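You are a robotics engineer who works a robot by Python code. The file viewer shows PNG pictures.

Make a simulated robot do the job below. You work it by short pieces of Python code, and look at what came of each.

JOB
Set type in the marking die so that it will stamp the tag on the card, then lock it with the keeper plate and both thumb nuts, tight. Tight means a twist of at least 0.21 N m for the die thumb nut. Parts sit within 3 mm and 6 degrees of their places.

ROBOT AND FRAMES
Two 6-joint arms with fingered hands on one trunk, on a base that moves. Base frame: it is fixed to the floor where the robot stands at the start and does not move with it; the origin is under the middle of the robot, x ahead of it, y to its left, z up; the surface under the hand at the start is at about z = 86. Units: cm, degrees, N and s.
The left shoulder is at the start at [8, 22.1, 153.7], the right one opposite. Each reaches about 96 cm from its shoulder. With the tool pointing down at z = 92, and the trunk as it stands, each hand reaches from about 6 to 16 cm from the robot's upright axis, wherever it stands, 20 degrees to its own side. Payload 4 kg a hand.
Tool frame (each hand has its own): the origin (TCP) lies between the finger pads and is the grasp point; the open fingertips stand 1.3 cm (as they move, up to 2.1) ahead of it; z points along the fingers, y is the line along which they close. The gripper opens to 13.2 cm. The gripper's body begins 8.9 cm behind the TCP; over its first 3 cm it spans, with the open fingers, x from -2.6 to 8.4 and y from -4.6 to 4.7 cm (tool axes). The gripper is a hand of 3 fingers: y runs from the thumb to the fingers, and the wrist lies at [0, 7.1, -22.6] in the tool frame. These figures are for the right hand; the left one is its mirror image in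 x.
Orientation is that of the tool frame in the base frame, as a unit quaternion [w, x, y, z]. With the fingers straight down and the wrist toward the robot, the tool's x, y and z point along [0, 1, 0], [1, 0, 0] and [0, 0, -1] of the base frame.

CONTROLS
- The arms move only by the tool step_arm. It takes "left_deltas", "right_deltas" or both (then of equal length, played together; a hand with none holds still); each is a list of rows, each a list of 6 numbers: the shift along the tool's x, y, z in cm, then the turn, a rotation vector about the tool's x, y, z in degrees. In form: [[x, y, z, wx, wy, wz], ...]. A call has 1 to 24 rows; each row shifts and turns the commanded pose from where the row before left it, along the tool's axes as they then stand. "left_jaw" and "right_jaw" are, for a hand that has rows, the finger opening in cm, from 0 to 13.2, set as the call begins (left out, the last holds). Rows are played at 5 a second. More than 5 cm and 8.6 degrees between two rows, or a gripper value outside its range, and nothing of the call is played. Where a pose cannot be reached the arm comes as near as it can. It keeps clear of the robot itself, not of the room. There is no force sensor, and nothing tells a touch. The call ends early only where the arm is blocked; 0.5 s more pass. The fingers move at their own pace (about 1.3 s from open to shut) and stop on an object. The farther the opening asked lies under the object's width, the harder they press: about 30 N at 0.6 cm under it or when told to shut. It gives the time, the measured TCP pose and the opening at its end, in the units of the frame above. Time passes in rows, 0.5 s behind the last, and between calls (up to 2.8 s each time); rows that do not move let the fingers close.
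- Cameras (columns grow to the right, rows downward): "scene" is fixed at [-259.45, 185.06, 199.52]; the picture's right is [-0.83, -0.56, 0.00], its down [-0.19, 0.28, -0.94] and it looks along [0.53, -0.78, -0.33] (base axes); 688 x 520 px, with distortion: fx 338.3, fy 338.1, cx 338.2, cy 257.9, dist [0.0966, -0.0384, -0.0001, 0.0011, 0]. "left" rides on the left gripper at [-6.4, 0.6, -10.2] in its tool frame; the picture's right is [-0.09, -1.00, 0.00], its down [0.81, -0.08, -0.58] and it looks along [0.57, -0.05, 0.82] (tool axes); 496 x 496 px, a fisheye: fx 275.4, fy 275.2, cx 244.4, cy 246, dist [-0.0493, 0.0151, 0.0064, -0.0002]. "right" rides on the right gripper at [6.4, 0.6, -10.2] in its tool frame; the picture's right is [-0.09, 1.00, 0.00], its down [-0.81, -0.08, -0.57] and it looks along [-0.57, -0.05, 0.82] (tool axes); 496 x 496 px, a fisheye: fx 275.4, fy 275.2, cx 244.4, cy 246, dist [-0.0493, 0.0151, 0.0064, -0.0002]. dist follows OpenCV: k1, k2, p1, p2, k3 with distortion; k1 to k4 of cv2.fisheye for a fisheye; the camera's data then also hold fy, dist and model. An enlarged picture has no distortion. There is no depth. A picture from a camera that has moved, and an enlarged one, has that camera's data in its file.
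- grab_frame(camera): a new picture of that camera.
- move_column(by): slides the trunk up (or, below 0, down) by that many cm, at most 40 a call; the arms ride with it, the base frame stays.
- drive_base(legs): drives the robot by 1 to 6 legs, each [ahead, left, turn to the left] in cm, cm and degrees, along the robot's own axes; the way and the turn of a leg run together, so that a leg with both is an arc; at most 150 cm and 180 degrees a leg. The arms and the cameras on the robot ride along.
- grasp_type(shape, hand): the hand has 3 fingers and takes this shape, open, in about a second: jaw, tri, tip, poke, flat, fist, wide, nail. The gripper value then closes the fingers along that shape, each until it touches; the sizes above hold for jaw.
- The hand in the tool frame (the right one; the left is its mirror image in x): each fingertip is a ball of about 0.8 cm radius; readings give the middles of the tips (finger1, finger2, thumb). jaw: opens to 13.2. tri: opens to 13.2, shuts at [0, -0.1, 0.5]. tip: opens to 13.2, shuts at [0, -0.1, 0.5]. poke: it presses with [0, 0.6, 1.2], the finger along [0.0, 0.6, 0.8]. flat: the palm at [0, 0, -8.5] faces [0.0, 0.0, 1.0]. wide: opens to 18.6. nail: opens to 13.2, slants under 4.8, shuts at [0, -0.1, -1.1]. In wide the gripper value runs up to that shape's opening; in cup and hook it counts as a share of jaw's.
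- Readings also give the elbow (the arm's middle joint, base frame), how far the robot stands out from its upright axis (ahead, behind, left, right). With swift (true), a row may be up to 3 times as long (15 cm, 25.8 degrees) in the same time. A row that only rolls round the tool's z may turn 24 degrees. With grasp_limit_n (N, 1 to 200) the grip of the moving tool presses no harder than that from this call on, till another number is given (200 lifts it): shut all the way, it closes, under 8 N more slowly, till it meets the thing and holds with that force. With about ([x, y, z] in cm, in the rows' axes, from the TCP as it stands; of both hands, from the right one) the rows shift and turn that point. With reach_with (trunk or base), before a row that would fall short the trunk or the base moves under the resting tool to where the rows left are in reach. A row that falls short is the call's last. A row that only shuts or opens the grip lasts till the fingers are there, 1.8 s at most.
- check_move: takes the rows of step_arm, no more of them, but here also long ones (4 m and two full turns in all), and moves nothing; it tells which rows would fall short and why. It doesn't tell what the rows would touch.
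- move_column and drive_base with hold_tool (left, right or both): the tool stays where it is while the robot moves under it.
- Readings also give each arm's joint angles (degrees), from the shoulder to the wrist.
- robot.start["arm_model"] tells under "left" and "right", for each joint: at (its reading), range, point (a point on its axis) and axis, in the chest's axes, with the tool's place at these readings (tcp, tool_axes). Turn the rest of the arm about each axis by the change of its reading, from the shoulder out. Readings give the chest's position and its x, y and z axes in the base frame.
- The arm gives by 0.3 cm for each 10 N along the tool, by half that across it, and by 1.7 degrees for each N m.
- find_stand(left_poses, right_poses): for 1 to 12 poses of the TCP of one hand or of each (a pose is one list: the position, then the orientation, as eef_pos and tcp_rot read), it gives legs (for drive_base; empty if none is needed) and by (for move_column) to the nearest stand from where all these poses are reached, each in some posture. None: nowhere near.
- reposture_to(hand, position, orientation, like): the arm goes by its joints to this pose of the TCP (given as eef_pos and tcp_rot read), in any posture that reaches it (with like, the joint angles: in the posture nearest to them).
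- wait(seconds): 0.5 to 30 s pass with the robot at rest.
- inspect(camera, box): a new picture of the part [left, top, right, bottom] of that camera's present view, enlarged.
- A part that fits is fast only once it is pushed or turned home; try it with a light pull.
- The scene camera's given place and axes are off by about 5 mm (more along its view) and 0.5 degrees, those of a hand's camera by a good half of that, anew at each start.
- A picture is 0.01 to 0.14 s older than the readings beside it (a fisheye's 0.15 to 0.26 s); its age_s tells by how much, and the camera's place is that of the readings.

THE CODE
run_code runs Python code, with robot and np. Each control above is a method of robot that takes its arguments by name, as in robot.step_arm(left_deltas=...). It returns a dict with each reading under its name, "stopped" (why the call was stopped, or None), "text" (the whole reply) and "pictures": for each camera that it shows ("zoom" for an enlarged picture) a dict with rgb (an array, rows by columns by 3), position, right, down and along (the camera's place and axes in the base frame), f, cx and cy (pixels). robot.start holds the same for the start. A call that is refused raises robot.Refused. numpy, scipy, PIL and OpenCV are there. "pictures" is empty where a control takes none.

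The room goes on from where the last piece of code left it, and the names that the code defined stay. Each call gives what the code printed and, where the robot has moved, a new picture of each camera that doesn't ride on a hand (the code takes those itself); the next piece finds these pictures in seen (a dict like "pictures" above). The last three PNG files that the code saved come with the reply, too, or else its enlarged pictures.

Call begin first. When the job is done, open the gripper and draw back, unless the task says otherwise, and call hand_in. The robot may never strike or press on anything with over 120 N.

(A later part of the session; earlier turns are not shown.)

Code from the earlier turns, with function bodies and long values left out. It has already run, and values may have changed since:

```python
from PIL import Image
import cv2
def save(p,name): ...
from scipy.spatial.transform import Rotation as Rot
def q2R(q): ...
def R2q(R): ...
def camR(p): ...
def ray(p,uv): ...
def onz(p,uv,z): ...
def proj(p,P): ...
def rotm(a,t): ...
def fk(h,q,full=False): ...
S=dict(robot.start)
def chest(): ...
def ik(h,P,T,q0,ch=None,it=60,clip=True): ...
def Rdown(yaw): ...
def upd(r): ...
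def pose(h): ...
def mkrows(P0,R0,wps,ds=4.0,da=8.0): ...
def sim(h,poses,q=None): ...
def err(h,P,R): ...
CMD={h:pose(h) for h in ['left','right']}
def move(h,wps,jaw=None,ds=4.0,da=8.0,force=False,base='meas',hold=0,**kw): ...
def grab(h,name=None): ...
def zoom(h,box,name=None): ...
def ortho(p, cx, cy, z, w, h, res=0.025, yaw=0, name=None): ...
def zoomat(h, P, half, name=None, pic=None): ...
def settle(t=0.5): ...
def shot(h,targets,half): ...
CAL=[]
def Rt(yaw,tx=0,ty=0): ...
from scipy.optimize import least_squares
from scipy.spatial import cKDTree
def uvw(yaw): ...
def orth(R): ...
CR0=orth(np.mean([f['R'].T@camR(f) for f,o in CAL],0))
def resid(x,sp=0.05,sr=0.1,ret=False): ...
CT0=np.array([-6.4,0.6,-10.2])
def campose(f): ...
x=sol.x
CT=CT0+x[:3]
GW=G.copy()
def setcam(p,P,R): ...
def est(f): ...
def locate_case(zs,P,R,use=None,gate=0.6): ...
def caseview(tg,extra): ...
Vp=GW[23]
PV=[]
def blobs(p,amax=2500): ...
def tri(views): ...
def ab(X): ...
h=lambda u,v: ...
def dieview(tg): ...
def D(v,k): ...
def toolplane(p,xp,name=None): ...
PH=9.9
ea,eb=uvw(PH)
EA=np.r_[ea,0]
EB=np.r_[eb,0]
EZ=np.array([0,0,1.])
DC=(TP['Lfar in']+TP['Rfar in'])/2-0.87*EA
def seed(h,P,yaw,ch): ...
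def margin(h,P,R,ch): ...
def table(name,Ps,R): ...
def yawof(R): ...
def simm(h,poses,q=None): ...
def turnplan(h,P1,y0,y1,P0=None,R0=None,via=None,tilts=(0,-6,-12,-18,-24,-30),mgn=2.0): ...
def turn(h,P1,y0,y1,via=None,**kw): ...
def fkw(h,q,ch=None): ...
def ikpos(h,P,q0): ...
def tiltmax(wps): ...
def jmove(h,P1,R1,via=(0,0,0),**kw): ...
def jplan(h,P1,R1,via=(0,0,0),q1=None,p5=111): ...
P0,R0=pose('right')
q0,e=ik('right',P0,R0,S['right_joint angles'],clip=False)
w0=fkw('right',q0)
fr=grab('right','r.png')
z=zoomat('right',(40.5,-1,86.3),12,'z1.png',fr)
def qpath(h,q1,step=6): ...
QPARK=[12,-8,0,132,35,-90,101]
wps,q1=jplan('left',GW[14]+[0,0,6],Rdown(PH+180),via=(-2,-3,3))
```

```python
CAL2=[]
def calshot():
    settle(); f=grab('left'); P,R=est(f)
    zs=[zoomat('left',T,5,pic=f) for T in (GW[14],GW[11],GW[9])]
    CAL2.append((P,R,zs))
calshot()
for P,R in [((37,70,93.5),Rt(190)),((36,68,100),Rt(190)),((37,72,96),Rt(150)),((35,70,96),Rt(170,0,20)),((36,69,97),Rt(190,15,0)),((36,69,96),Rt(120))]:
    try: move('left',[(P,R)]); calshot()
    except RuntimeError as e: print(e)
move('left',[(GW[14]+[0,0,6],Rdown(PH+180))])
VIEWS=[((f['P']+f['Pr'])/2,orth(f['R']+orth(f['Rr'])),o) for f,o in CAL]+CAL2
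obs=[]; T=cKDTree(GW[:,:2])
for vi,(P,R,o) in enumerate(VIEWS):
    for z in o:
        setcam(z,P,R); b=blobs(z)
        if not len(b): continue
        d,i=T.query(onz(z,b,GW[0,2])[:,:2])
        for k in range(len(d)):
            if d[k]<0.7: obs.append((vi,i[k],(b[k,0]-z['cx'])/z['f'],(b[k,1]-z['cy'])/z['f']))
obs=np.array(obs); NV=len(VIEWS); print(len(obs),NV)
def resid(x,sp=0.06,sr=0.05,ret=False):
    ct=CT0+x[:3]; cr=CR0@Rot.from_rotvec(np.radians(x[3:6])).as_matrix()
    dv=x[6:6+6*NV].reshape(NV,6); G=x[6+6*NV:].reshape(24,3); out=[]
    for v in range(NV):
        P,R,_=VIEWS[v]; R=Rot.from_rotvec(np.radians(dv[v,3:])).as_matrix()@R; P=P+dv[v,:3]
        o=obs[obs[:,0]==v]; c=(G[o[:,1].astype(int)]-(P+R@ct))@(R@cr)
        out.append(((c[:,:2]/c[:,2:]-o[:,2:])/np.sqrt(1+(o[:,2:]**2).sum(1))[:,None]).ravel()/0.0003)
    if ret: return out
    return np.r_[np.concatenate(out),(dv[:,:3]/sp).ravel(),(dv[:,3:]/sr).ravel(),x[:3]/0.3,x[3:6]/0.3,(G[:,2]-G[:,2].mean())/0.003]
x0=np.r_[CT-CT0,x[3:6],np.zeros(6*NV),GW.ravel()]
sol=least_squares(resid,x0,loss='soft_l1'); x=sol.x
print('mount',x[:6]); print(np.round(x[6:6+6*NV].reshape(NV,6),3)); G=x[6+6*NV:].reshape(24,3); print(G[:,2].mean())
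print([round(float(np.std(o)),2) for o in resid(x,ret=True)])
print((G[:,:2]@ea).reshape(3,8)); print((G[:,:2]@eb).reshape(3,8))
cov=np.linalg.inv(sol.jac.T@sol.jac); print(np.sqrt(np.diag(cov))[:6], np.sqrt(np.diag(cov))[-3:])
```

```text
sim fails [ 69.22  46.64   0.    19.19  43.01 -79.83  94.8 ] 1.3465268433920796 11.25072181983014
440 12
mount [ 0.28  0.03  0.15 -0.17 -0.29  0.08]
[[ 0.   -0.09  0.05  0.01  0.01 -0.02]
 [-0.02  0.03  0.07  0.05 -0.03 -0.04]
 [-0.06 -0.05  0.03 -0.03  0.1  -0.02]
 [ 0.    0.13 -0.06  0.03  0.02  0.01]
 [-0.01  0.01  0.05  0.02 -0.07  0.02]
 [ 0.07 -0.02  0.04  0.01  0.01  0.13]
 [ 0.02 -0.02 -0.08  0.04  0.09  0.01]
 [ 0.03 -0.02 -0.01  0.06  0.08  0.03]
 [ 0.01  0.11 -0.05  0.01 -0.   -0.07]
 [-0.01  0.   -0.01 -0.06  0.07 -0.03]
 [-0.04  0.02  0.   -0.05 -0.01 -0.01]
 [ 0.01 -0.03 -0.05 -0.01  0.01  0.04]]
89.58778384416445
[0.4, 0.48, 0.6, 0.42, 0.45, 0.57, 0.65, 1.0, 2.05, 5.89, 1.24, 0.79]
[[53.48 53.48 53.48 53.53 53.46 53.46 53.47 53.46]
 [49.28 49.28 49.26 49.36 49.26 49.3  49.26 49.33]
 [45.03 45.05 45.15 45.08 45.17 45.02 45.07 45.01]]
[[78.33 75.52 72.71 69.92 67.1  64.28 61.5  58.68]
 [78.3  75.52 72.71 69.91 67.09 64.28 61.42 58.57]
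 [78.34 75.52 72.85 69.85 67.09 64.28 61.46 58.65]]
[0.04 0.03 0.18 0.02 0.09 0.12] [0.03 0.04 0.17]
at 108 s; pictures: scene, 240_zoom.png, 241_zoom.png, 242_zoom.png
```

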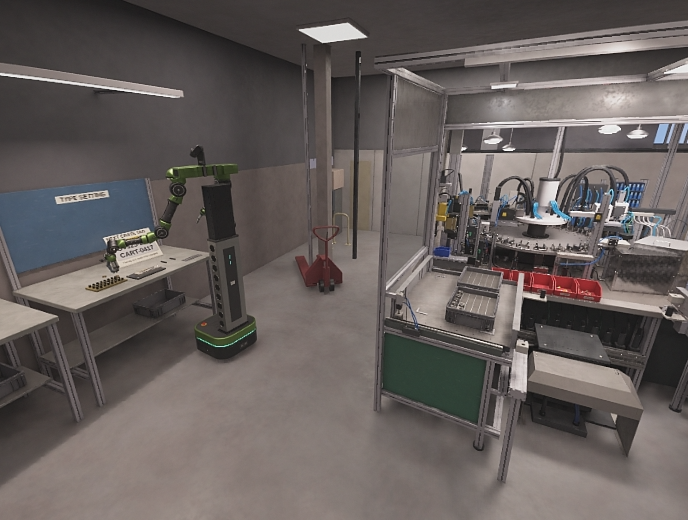

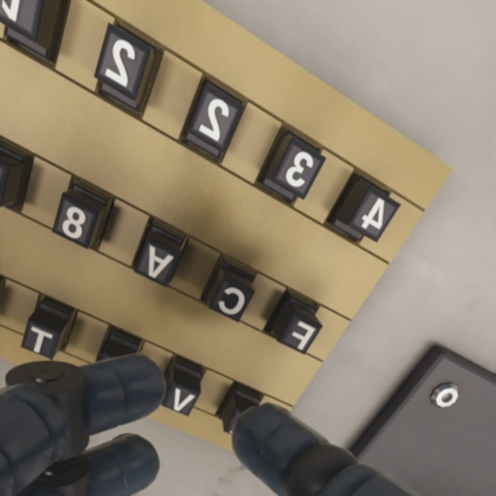

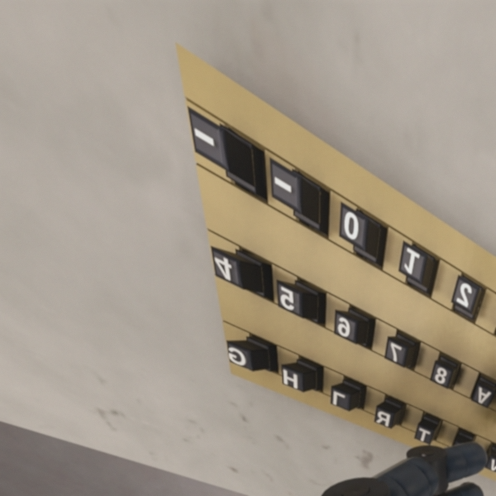

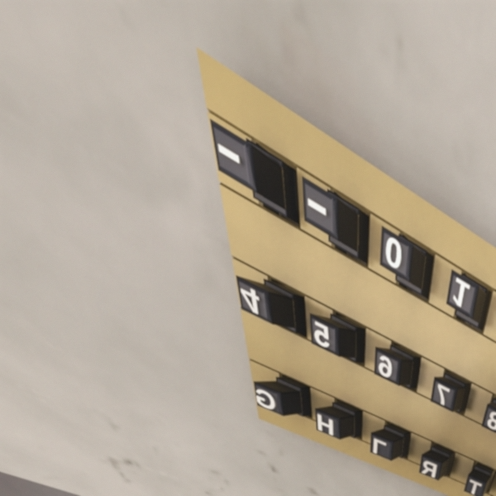

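```python
CT=CT0+x[:3]; CR=CR0@Rot.from_rotvec(np.radians(x[3:6])).as_matrix(); GW=G.copy()
def tv(p):
    q=dict(p); setcam(q,np.zeros(3),np.eye(3)); return q
def sphere_outline(p,Cn,r,n=60):
    d=Cn-p['position']; L=np.linalg.norm(d); d=d/L; a=np.cross(d,[0,1,0.01]); a/=np.linalg.norm(a); b=np.cross(d,a)
    t=np.linspace(0,2*np.pi,n); s=r/L
    return proj(p,p['position']+np.sqrt(1-s*s)*d+s*(np.cos(t)[:,None]*a+np.sin(t)[:,None]*b))
def up(p,k=2): return cv2.resize(p['rgb'],None,fx=k,fy=k,interpolation=cv2.INTER_CUBIC)
def dots(im,uv,col,k=2,r=1):
    for u,v in uv:
        if abs(u)<1e4 and abs(v)<1e4: cv2.circle(im,(int(round((u+0.5)*k-0.5)),int(round((v+0.5)*k-0.5))),r,col,-1)
move('left',[((48,62,96),Rt(190))],jaw=1.7,hold=3); settle()
z=zoom('left',[185,165,310,290]); q=tv(z); im=up(z); print(S['left_fingertips'],S['left_finger_gap'])
g=1.7
for Cn in [(-1.2,-0.05+g/2+0.8,0.5),(1.2,-0.05+g/2+0.8,0.5),(0,-0.12-g/2-0.8,0.42)]: dots(im,sphere_outline(q,np.array(Cn),0.8),(255,0,0))
Image.fromarray(im).save('o.png'); FZ=z
```

```text
[[-1.25, 1.64, 0.56], [1.23, 1.7, 0.48], [0.02, -1.65, 0.34]] 1.72
at 110 s; pictures: scene, o.png
```

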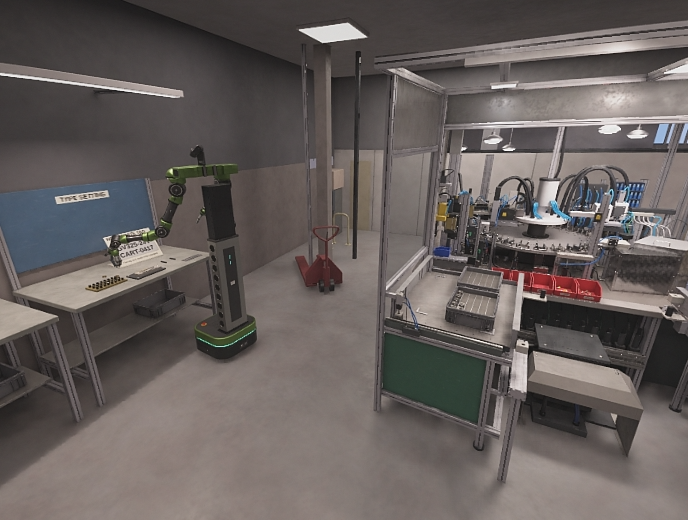

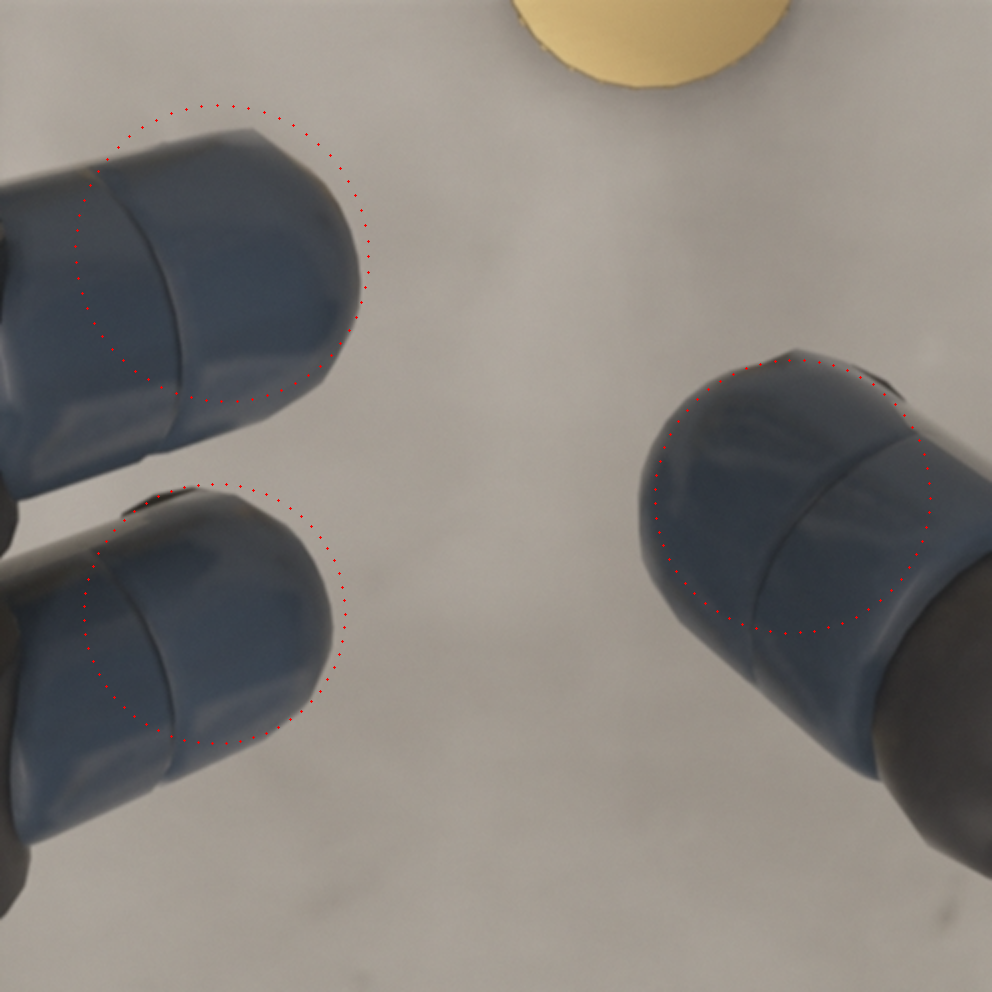

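```python
ZG=GW[:,2].mean()
def cell(i): r,c=divmod(i,8); return EA*(53.48-4.215*r)+EB*(78.33-2.811*c)+EZ*(ZG-0.2)   # stem top centre
LEFT=list(range(24))
def rv(R): return np.degrees(Rot.from_matrix(R).as_rotvec())
def rel(h,dP,dr=(0,0,0),R=None,ds=4.0,jaw=None,hold=0,**kw):
    R=pose(h)[1] if R is None else R
    rows,poses=mkrows(np.zeros(3),R,[(np.array(dP,float),Rot.from_rotvec(np.radians(dr)).as_matrix()@R)],ds)
    a={h+'_deltas':rows+[[0]*6]*hold}; a.update(kw)
    if jaw is not None: a[h+'_jaw']=jaw
    r=upd(robot.step_arm(**a))
    if r.get('stopped') or 'out of reach' in r['text'] or 'blocked' in r['text']:
        print(r['text']); raise RuntimeError('move short')
    return r
def loc_case(i,skip=(),v=True):
    settle(); f=grab('left'); P,R=est(f); use=[k for k in LEFT if k not in skip]
    o=[k for k in use if k!=i]; o.sort(key=lambda k:np.linalg.norm(GW[k,:2]-(P+R@[-3,0,0])[:2]))
    zs=[zoomat('left',GW[i],2.2,pic=f),zoomat('left',GW[o[:5]].mean(0),5.5,pic=f)]
    P2,R2,n,e,dx=locate_case(zs,P,R,use,gate=0.45)
    for z in zs+[f]: setcam(z,P2,R2)
    if v: print('  loc n',n,'e',round(e,2),'d',dx[:3])
    return P2,R2,zs,f
GC=np.array([0.04,0.12,0.05])   # stem top centre in tool frame when gripped
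Rg=Rdown(PH+180); Pg=cell(14)-Rg@GC
move('left',[(Pg+[0,0,5],Rg),(Pg+[0,0,2],Rg)])
for k in range(4):
    P,R,zs,f=loc_case(14); d=Pg+[0,0,2]-P; dr=rv(Rg@R.T); print(d,dr)
    if k<3: rel('left',d,dr,R)
save(zs[0],'z1.png')
```

```text
loc n 14 e 0.53 d [-0.03 -0.07  0.03]
[-0.27  0.36  0.09] [-0.25  0.06  0.02]
  loc n 13 e 0.57 d [-0.02 -0.04 -0.02]
[-0.08 -0.25  0.06] [ 0.07 -0.49  0.04]
  loc n 13 e 0.59 d [-0.06 -0.01 -0.09]
[-0.01 -0.09  0.08] [0.19 0.3  0.01]
  loc n 13 e 0.5 d [ 0.02  0.05 -0.02]
[0.05 0.1  0.09] [-0.15  0.    0.02]
at 117 s; pictures: scene, z1.png
```

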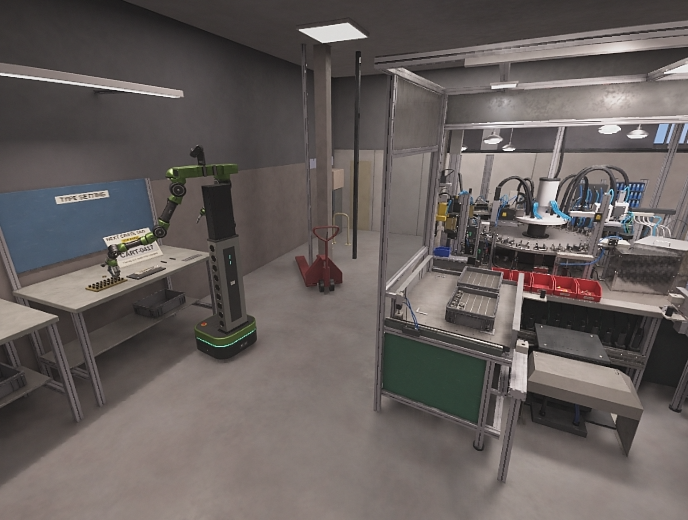

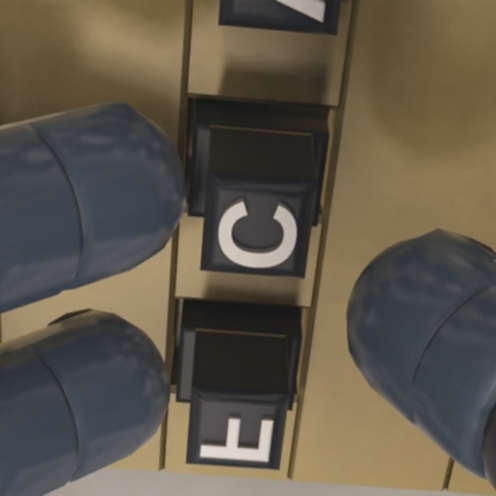

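```python
Pp,Rp=P,R; log=[]
seq=[(0,0,0),(0,0,0),(0.1,0,0),(0.1,0,0),(0.1,0,0),(-0.1,0,0),(-0.1,0,0),(-0.1,0,0),(0,0.1,0),(0,0.1,0),(0,0.1,0),(0,-0.1,0),(0,-0.1,0),(0,-0.1,0),(0,0,1),(0,0,1),(0,0,-0.5),(0,0,-0.5),(0,0,-0.5),(0,0,-0.5)]
for d in seq:
    qp=np.array(S['left_joint angles']); rel('left',d,R=Rp); P,R,zs,f=loc_case(14,v=False)
    print(d,np.round(P-Pp,3),np.round(rv(R@Rp.T),2),np.array(S['left_joint angles'])-qp,S['chest position']); log.append((d,P,R)); Pp,Rp=P,R
```

```text
(0, 0, 0) [-0.    0.01  0.01] [-0.    0.02 -0.  ] [0. 0. 0. 0. 0. 0. 0.] [0.3, 0.2, 158.32]
(0, 0, 0) [-0.  0.  0.] [ 0.01 -0.    0.  ] [0. 0. 0. 0. 0. 0. 0.] [0.3, 0.2, 158.32]
(0.1, 0, 0) [0.1  0.1  0.07] [-0.01  0.03  0.  ] [-0.1  0.2  0.  -0.2  0.   0.   0. ] [0.3, 0.2, 158.32]
(0.1, 0, 0) [ 0.15  0.01 -0.02] [-0.04 -0.02 -0.02] [-0.1  0.2  0.  -0.3  0.   0.2  0. ] [0.3, 0.2, 158.32]
(0.1, 0, 0) [ 0.15  0.01 -0.03] [ 0.02  0.02 -0.02] [-0.2  0.2  0.  -0.4  0.   0.2  0. ] [0.3, 0.2, 158.32]
(-0.1, 0, 0) [-0.08 -0.   -0.01] [ 0.02 -0.03  0.02] [ 0.1 -0.1  0.   0.1  0.   0.   0. ] [0.3, 0.2, 158.32]
(-0.1, 0, 0) [-0.15 -0.    0.05] [-0.04 -0.03  0.02] [ 0.2 -0.2  0.   0.4  0.  -0.3  0. ] [0.3, 0.2, 158.32]
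(-0.1, 0, 0) [-0.14  0.06 -0.05] [ 0.    0.05 -0.  ] [ 0.1  0.1  0.  -0.1  0.1  0.  -0.2] [0.31, 0.2, 158.32]
(0, 0.1, 0) [ 0.02  0.04 -0.03] [-0.   -0.05 -0.  ] [ 0.   0.1  0.  -0.2  0.   0.   0. ] [0.3, 0.2, 158.32]
(0, 0.1, 0) [-0.04  0.16  0.04] [ 0.05  0.02 -0.01] [ 0.2  0.2  0.  -0.3  0.1  0.  -0.3] [0.3, 0.2, 158.32]
(0, 0.1, 0) [ 0.12  0.1  -0.03] [-0.01  0.12  0.  ] [-0.1  0.3  0.  -0.6  0.1  0.2 -0.1] [0.3, 0.2, 158.32]
(0, -0.1, 0) [-0.03 -0.11  0.08] [ 0.01 -0.09 -0.01] [ 0.  -0.3  0.   0.6 -0.2 -0.2  0.3] [0.31, 0.21, 158.32]
(0, -0.1, 0) [-0.01 -0.09 -0.03] [ 0.01 -0.04 -0.01] [-0.1 -0.1  0.   0.2  0.   0.   0. ] [0.3, 0.2, 158.32]
(0, -0.1, 0) [-0.01 -0.1   0.08] [-0.03  0.04  0.  ] [ 0.  -0.3  0.   0.6 -0.1 -0.2  0.3] [0.31, 0.2, 158.32]
(0, 0, 1) [0.03 0.06 0.86] [-0.01  0.01  0.02] [ 0.  -0.5  0.   2.3 -0.7 -1.4  1.3] [0.31, 0.21, 158.32]
(0, 0, 1) [-0.02 -0.12  1.09] [ 0.01  0.   -0.01] [ 0.  -0.9  0.   3.3 -0.9 -1.9  1.7] [0.31, 0.21, 158.32]
(0, 0, -0.5) [ 0.03  0.08 -0.48] [ 0.01 -0.02 -0.01] [ 0.   0.5  0.  -1.6  0.4  0.9 -0.8] [0.3, 0.2, 158.32]
(0, 0, -0.5) [-0.01 -0.04 -0.58] [-0.01 -0.01  0.02] [ 0.   0.3  0.  -1.5  0.4  0.9 -0.8] [0.3, 0.2, 158.32]
(0, 0, -0.5) [ 0.01  0.03 -0.49] [ 0.    0.02 -0.02] [ 0.   0.4  0.  -1.5  0.5  0.9 -0.8] [0.3, 0.19, 158.32]
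(0, 0, -0.5) [ 0.07 -0.05 -0.47] [-0.01 -0.04  0.02] [-0.1  0.3  0.  -1.3  0.3  0.8 -0.7] [0.3, 0.2, 158.32]
at 137 s; pictures: scene, 364_zoom.png, 368_zoom.png, 369_zoom.png
```

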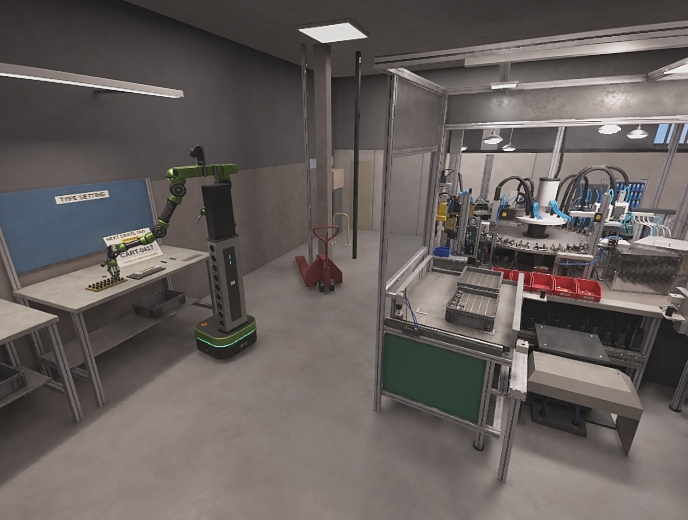

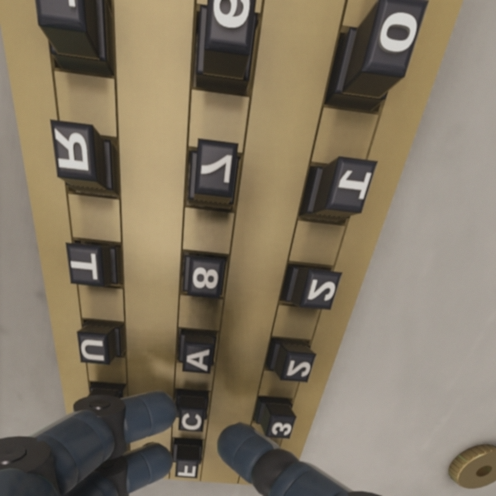

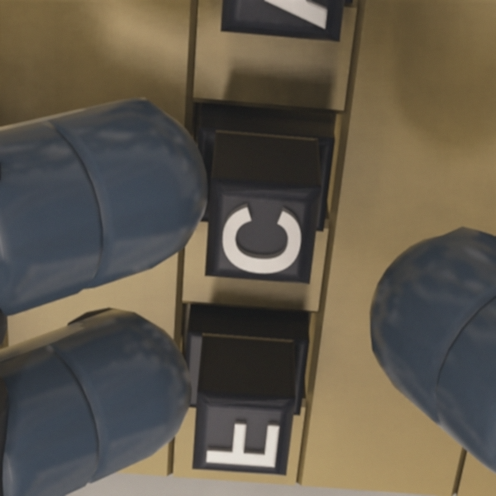

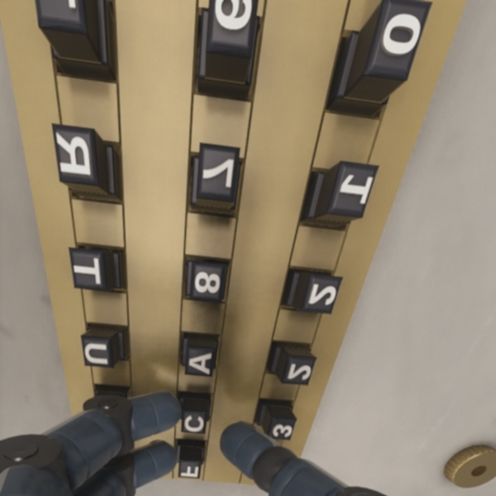

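```python
for d,n in [((0.01,0,0),1),((0.01,0,0),1),((-0.02,0,0),1),((-0.02,0,0),1),((0.04,0,0),1),((-0.04,0,0),1),((-0.01,0,0),10),((0,0,0.02),20),((0,0,-0.04),10),((0,0,0.08),10),((0,0,-0.08),10)]:
    dt=Rp.T@np.array(d); upd(robot.step_arm(left_deltas=[[*map(float,dt),0,0,0]]*n)); P,R,zs,f=loc_case(14,v=False)
    print(d,n,np.round(P-Pp,3),np.round(rv(R@Rp.T),2)); Pp,Rp=P,R
print(Pg+[0,0,2]-P)
```

```text
(0.01, 0, 0) 1 [-0.01 -0.   -0.01] [ 0.02  0.   -0.01]
(0.01, 0, 0) 1 [0. 0. 0.] [-0.02  0.01  0.01]
(-0.02, 0, 0) 1 [-0. -0. -0.] [ 0.02 -0.01 -0.01]
(-0.02, 0, 0) 1 [0. 0. 0.] [-0.02  0.01  0.01]
(0.04, 0, 0) 1 [ 0. -0.  0.] [-0.01  0.    0.  ]
(-0.04, 0, 0) 1 [-0.07 -0.   -0.02] [ 0.01 -0.01  0.01]
(-0.01, 0, 0) 10 [-0.15 -0.08  0.01] [ 0.01  0.01 -0.02]
(0, 0, 0.02) 20 [0.05 0.01 0.42] [0.02 0.02 0.01]
(0, 0, -0.04) 10 [ 0.02  0.12 -0.42] [-0.01 -0.02  0.01]
(0, 0, 0.08) 10 [-0.06 -0.02  0.77] [ 0.01  0.01 -0.  ]
(0, 0, -0.08) 10 [-0.05 -0.02 -0.73] [-0.02 -0.04 -0.  ]
[ 0.16 -0.09 -0.01]
at 158 s; pictures: scene, 420_zoom.png, 424_zoom.png, 425_zoom.png
```

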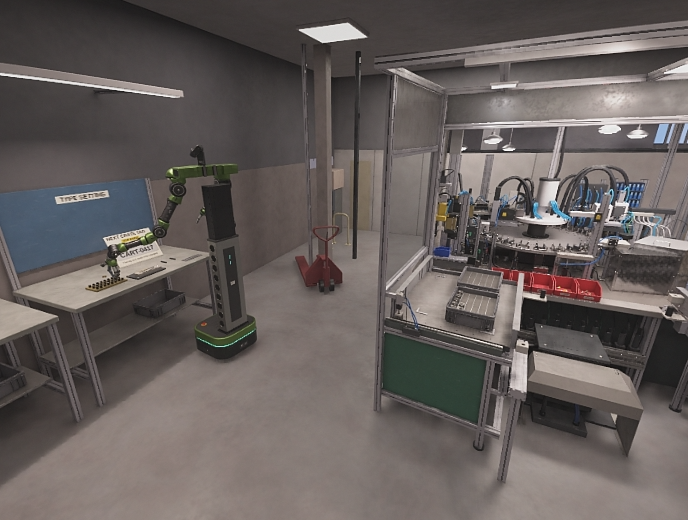

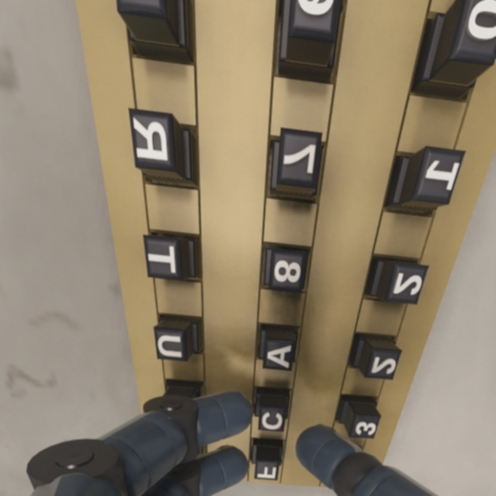

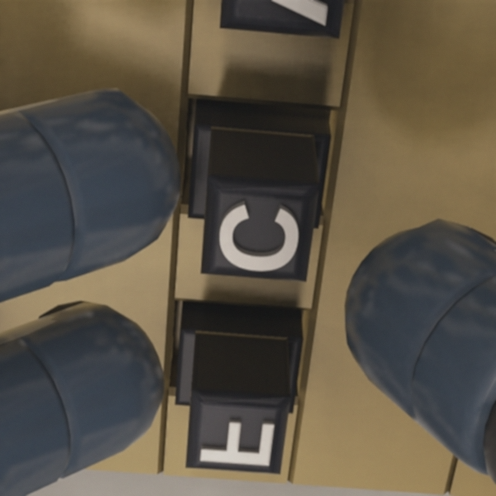

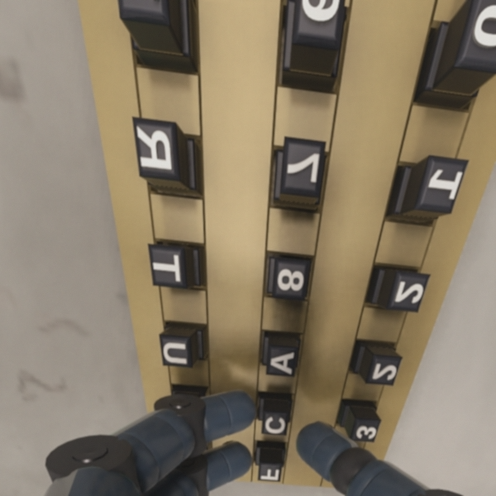

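```python
def servo(locf,Pt,Rt_,tol=0.07,rtol=0.5,nmax=6,v=True,ztol=None,first=None):
    ztol=tol if ztol is None else ztol
    for k in range(nmax+1):
        out=first if (k==0 and first is not None) else locf()
        P,R=out[:2]; d=Pt-P; dr=rv(Rt_@R.T)
        if v: print('   servo',np.round(d,2),np.round(dr,2))
        if np.abs(d[:2]).max()<tol and abs(d[2])<ztol and np.abs(dr).max()<rtol: break
        if k==nmax: print('   servo not converged',d,dr); break
        g=1.0 if np.abs(d).max()>0.25 else 0.7
        rel('left',d*g,dr*0.8 if np.abs(dr).max()>rtol else (0,0,0),R)
    return out
P,R,zs,f=servo(lambda:loc_case(14,v=False),Pg+[0,0,1.6],Rg,0.1)
rel('left',Pg-P,R=R,ds=0.6)
P,R,zs,f=servo(lambda:loc_case(14,v=False),Pg,Rg,0.07)
save(zs[0],'z1.png')
upd(robot.step_arm(left_deltas=[[0]*6]*5,left_jaw=0,grasp_limit_n=8)); print(S['left_finger_gap'],S['left_fingertips'])
P2,R2,zs2,f2=loc_case(14,skip=(14,)); print(P2-P,rv(R2@R.T),S['left_finger_gap']); save(zs2[0],'z2.png')
```

```text
servo [ 0.16 -0.08 -0.41] [-0.1   0.    0.02]
   servo [-0.11  0.08  0.02] [-0.21  0.04  0.04]
   servo [0.03 0.   0.06] [-0.15  0.01  0.03]
   servo [ 0.01 -0.02 -0.05] [-0.1   0.03  0.  ]
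0.54 [[-1.22, 1.03, 0.48], [1.22, 1.23, 0.53], [0.07, -0.99, 0.35]]
  loc n 12 e 1.02 d [ 0.02  0.07 -0.06]
[ 0.01 -0.01 -0.  ] [-0.06 -0.01 -0.  ] 0.54
at 165 s; pictures: scene, z1.png, z2.png
```

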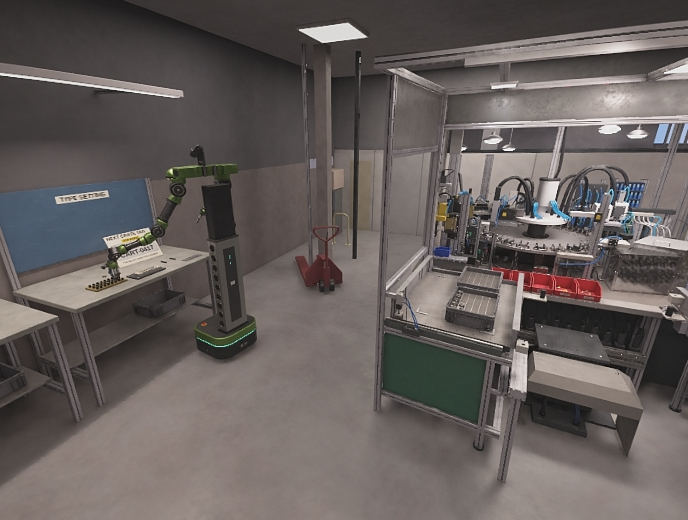

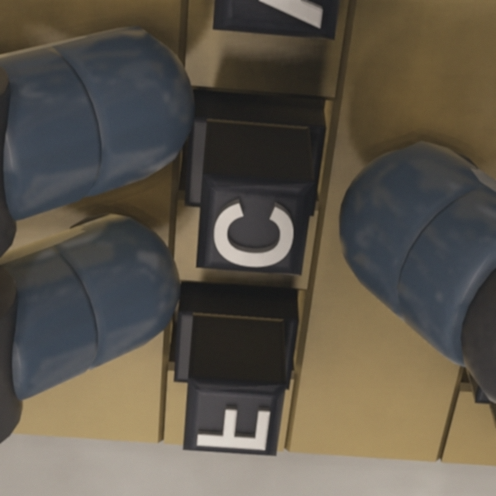

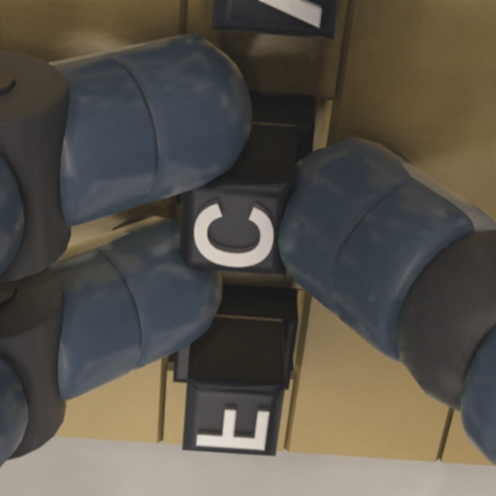

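```python
upd(robot.step_arm(left_deltas=[[0]*6]*4,left_jaw=1.8)); 
P,R,zs0,f=loc_case(14)
GC=np.array([0.04,0.25,0.1]); Pg=cell(14)-Rg@GC
P,R,zs,f=servo(lambda:loc_case(14,v=False),Pg,Rg,0.06)
upd(robot.step_arm(left_deltas=[[0]*6]*8,left_jaw=0,grasp_limit_n=3)); print(S['left_finger_gap'],S['left_fingertips'])
P2,R2,zs2,f2=loc_case(14,skip=(14,)); print(P2-P,rv(R2@R.T),S['left_finger_gap'],S['left_fingertips'])
Image.fromarray(np.hstack([zs0[0]['rgb'],zs[0]['rgb'],zs2[0]['rgb']])).save('o.png')
```

```text
loc n 14 e 0.82 d [ 0.02  0.07 -0.06]
   servo [ 0.14  0.01 -0.  ] [-0.03 -0.   -0.01]
   servo [-0.02 -0.    0.03] [-0.05 -0.03 -0.02]
0.46 [[-1.22, 1.04, 0.47], [1.14, 1.05, 0.6], [0.04, -1.08, 0.36]]
  loc n 12 e 0.71 d [ 0.01 -0.02 -0.02]
[-0.02 -0.   -0.01] [-0.01  0.01 -0.02] 0.46 [[-1.22, 1.04, 0.47], [1.14, 1.05, 0.6], [0.04, -1.08, 0.36]]
at 171 s; pictures: scene, o.png
```

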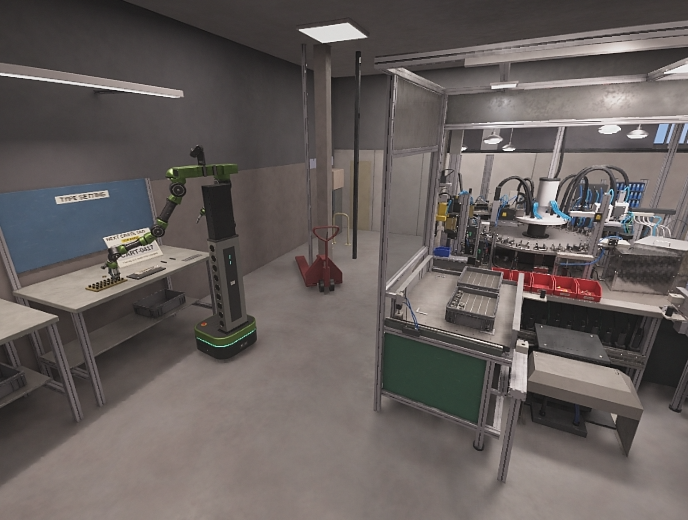

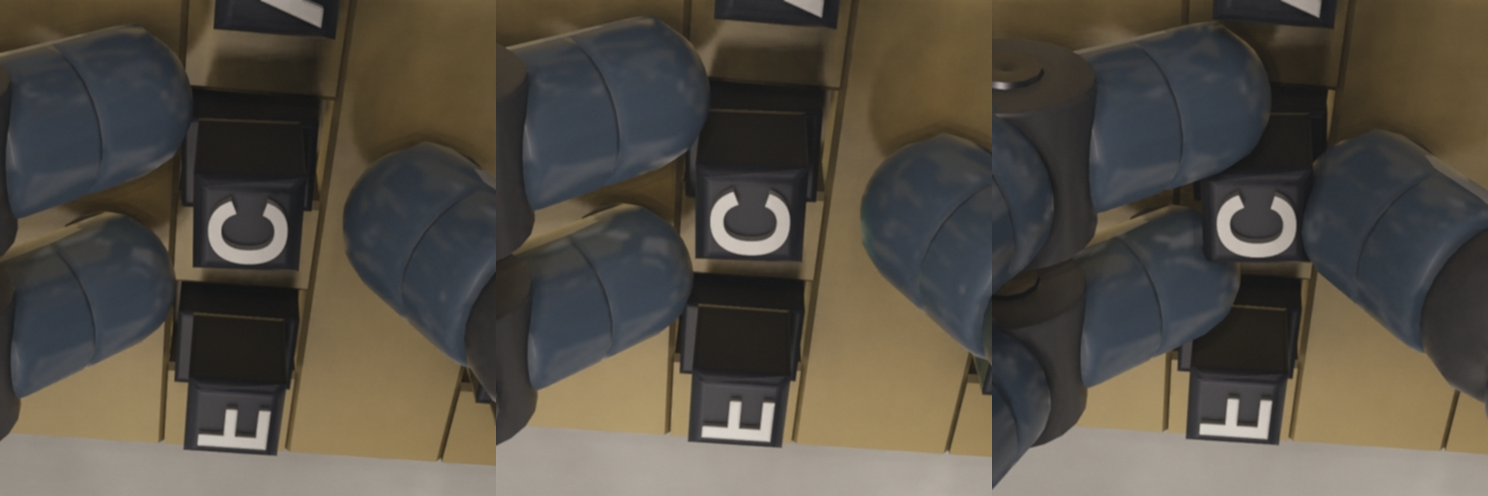

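```python
Pgr,Rgr=P2,R2
rel('left',(0,0,2),R=R2,ds=0.4); rel('left',(0,0,3),R=R2,ds=1.0); print(S['left_finger_gap'],S['left_fingertips'])
settle()
HB=[205,160,290,245]
z=zoom('left',HB); Image.fromarray(up(z)).save('o.png'); print(z['f'],z['cx'],z['cy'])
f=grab('left','l.png')
```

```text
0.2 [[-1.22, 1.04, 0.47], [1.14, 1.05, 0.6], [0.02, -1.09, 0.61]]
1528.2 229.3 501.7
at 174 s; pictures: scene, o.png, l.png
```

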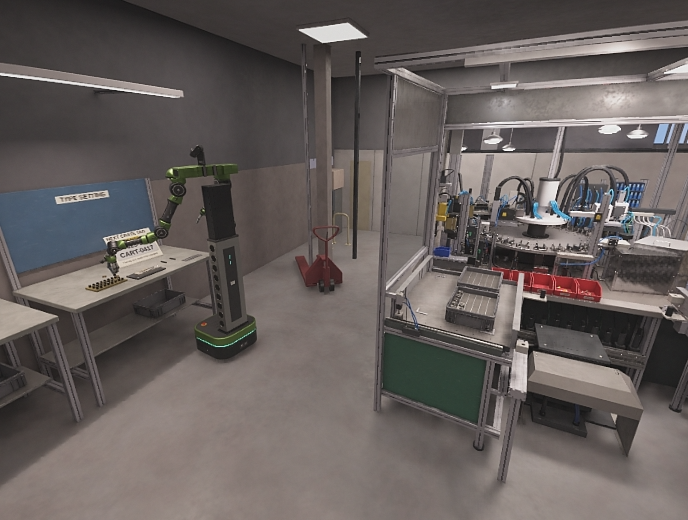

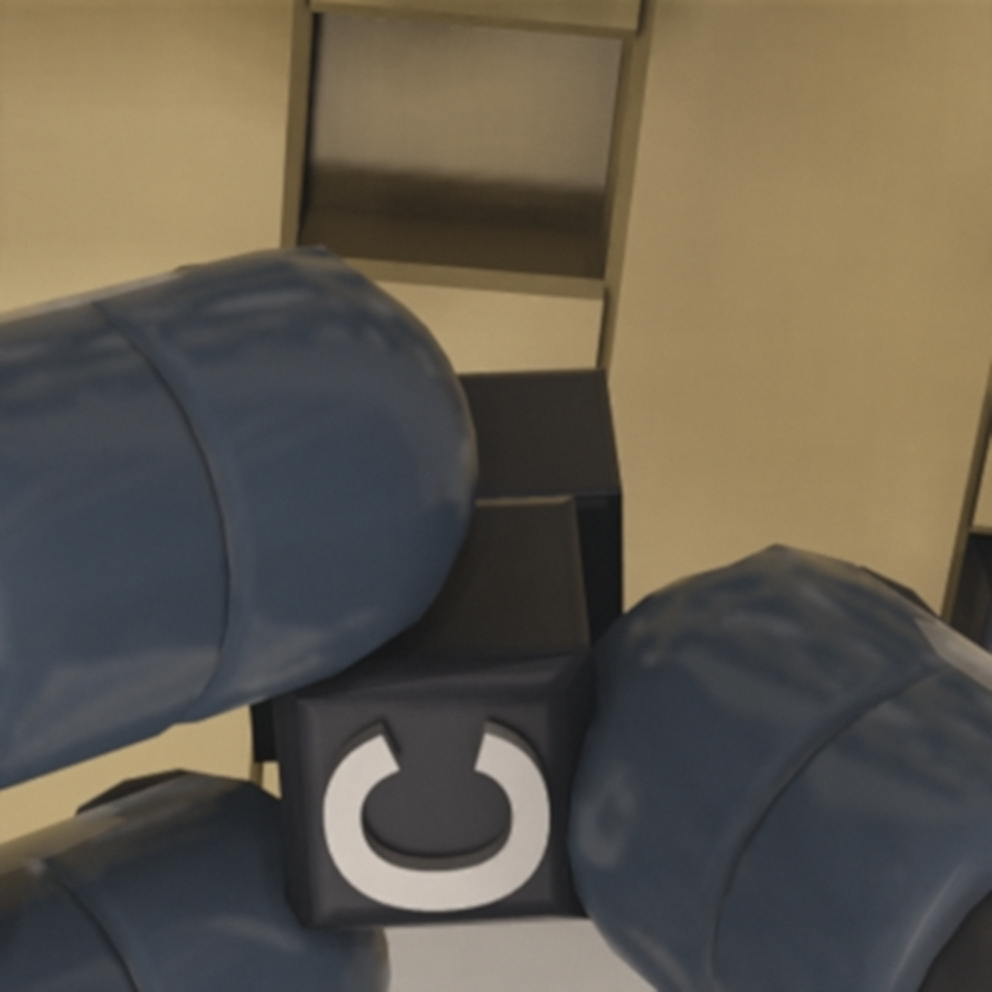

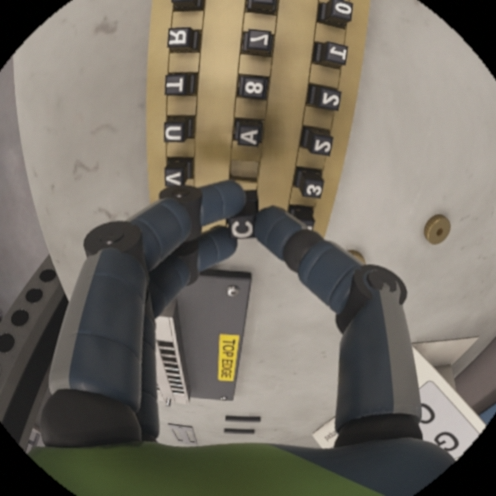

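```python
q=tv(z); hh=lambda u,v:((u-0.5)/2,(v-0.5)/2)
def piece_pts(H=2.9,s=1.37):
    return {'fb':(-0.6,-0.8,H),'ft':(-0.6,-0.8,s),'sb':(-0.6,-0.6,s),'st':(-0.6,-0.6,0),'stf':(0.6,0.6,0),'ftl':(0.6,0.8,s),'stl':(-0.6,0.6,0)}
ob={'fb':(607,370),'ft':(619,495),'sb':(575,498),'st':(592,648),'stf':(304,926),'ftl':(254,763),'stl':(277,684)}
def rs(x):
    M=piece_pts(x[6]); R=Rot.from_rotvec(np.radians(x[3:6])).as_matrix()
    return np.r_[np.concatenate([proj(q,x[:3]+R@np.array(M[k]))[0]-hh(*ob[k]) for k in ob]),(x[2]-0.1)/0.1]
s=least_squares(rs,[0,0.3,0.1,0,0,0,2.9],loss='soft_l1'); print(s.x,s.fun)
def wire(H=2.9,s=1.37):
    E=[]
    for hx,hy,z0,z1 in [(0.6,0.6,0,s),(0.6,0.8,s,H)]:
        c=[(hx,hy),(hx,-hy),(-hx,-hy),(-hx,hy)]
        for k in range(4):
            a,b=c[k],c[(k+1)%4]; E+=[((*a,z0),(*b,z0)),((*a,z1),(*b,z1)),((*a,z0),(*a,z1))]
    return np.array(E)
def drawwire(im,q,t,R,E,col=(255,0,0),k=2,n=12):
    for a,b in E: dots(im,proj(q,t+(a+(b-a)*np.linspace(0,1,n)[:,None])@R.T),col,k)
im=up(z); drawwire(im,q,s.x[:3],Rot.from_rotvec(np.radians(s.x[3:6])).as_matrix(),wire(s.x[6])); Image.fromarray(im).save('o.png')
```

```text
[ 0.12  0.18  0.22 -1.21  0.99 -7.82  2.69] [-1.44  0.12  1.52 -0.27 -0.38 -0.54 -0.15  1.13 -1.16  1.85  5.11  0.02  0.28 -8.9   1.24]
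at 174 s; pictures: o.png
```

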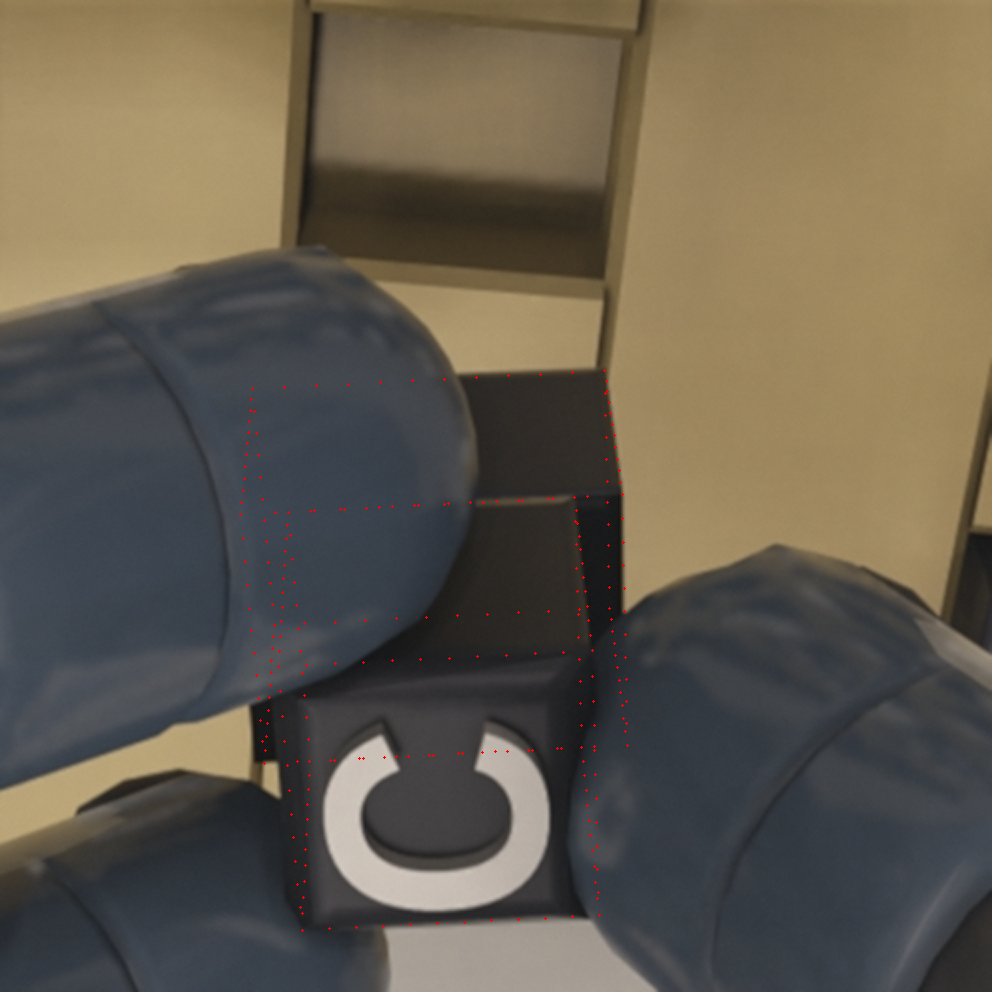

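```python
pz=PV[1][1][1]
col=pz['rgb'][:,248:253].astype(float).mean(1); print([(v,int(col[v,0]),int(col[v,2])) for v in range(30,80,2)])
a0=onz(PV[0][2][0],[hh(700,48)],87.48)[0]@EA; print(a0, onz(pz,[[250,68]],87.48)[0]@EA)
def onplane(p,uv,n,d):
    r=ray(p,uv); o=p['position']; return o+r*((d-o@n)/(r@n))[:,None]
print(onplane(pz,[[250,v] for v in (36,38,40,66,68,70)],EA,a0))
settle(5); z2=zoom('left',HB); print(S['left_finger_gap'],np.abs(z2['rgb'].astype(float)-z['rgb']).mean())
Image.fromarray(np.hstack([z['rgb'],z2['rgb']])).save('o.png')
```

```text
[(30, 150, 129), (32, 147, 127), (34, 145, 126), (36, 144, 125), (38, 139, 120), (40, 92, 65), (42, 88, 57), (44, 93, 60), (46, 100, 64), (48, 104, 66), (50, 107, 68), (52, 106, 67), (54, 108, 68), (56, 109, 69), (58, 108, 68), (60, 109, 68), (62, 112, 69), (64, 113, 69), (66, 114, 70), (68, 115, 68), (70, 131, 74), (72, 173, 102), (74, 175, 101), (76, 175, 101), (78, 175, 101)]
42.773015738905094 42.69483735451004
[[29.98 77.   85.81]
 [29.99 76.97 85.91]
 [29.99 76.94 86.01]
 [30.06 76.52 87.26]
 [30.07 76.49 87.35]
 [30.07 76.46 87.44]]
0.28 6.093515597901492
at 179 s; pictures: scene, o.png
```

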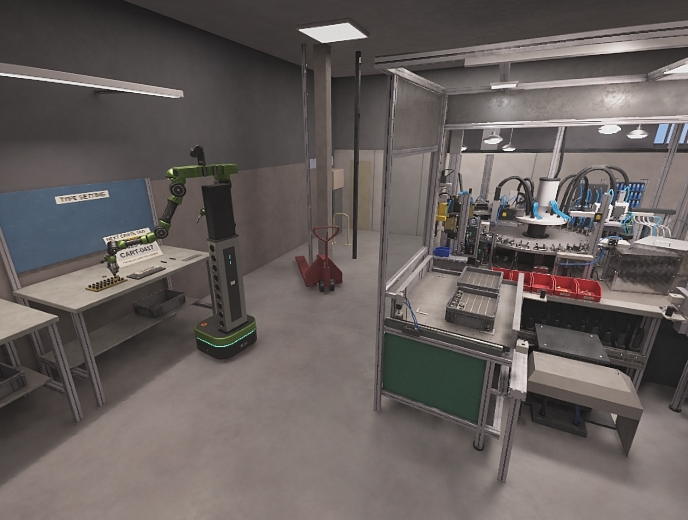

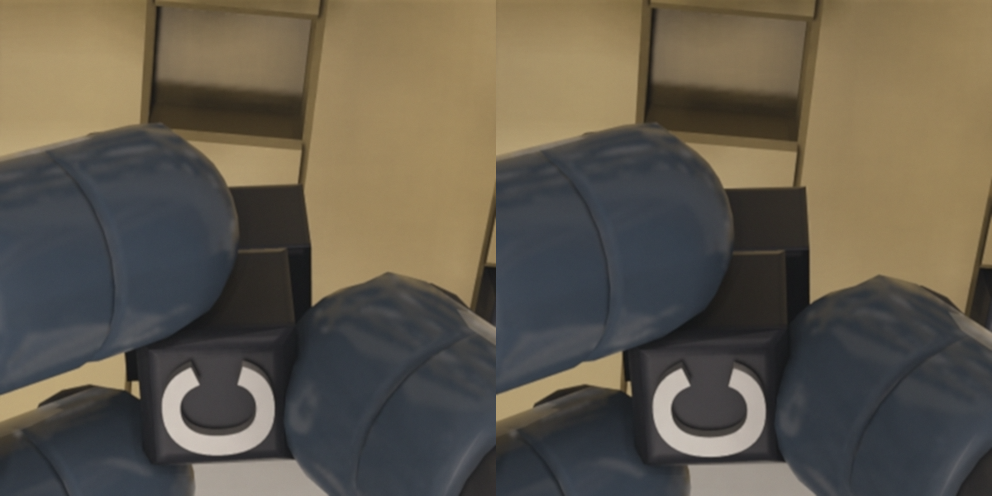

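```python
off=GW[23]-Vp; print(off); DC=DC+off; print(DC)
def pocket(r,j): return DC+EA*(1.7 if r==0 else -1.7)+EB*(-6+1.5*j)
Rp=Rdown(PH+180)@rotm([0,0,1],np.radians(7))
Pp=pocket(1,0)+[0,0,2.9+2.5]
move('left',[(pose('left')[0]+[0,0,1.5],Rg),(Pp+[0,0,1],Rp),(Pp,Rp)],ds=2.5); print(S['left_joint angles'],S['left_finger_gap'])
settle(); f=grab('left'); P,R=est(f)
za=zoom('left',HB); zb=zoom('left',[150,60,370,280]); zc=zoom('left',[170,0,370,200])
Image.fromarray(np.vstack([np.hstack([f['rgb'],za['rgb']]),np.hstack([zb['rgb'],zc['rgb']])])).save('o.png')
```

```text
[-0.03 -0.05  0.11]
[33.96 44.92 89.66]
[42.1, -20.5, 0.0, 109.5, 28.2, -59.3, 132.7] 0.28
at 184 s; pictures: scene, o.png
```

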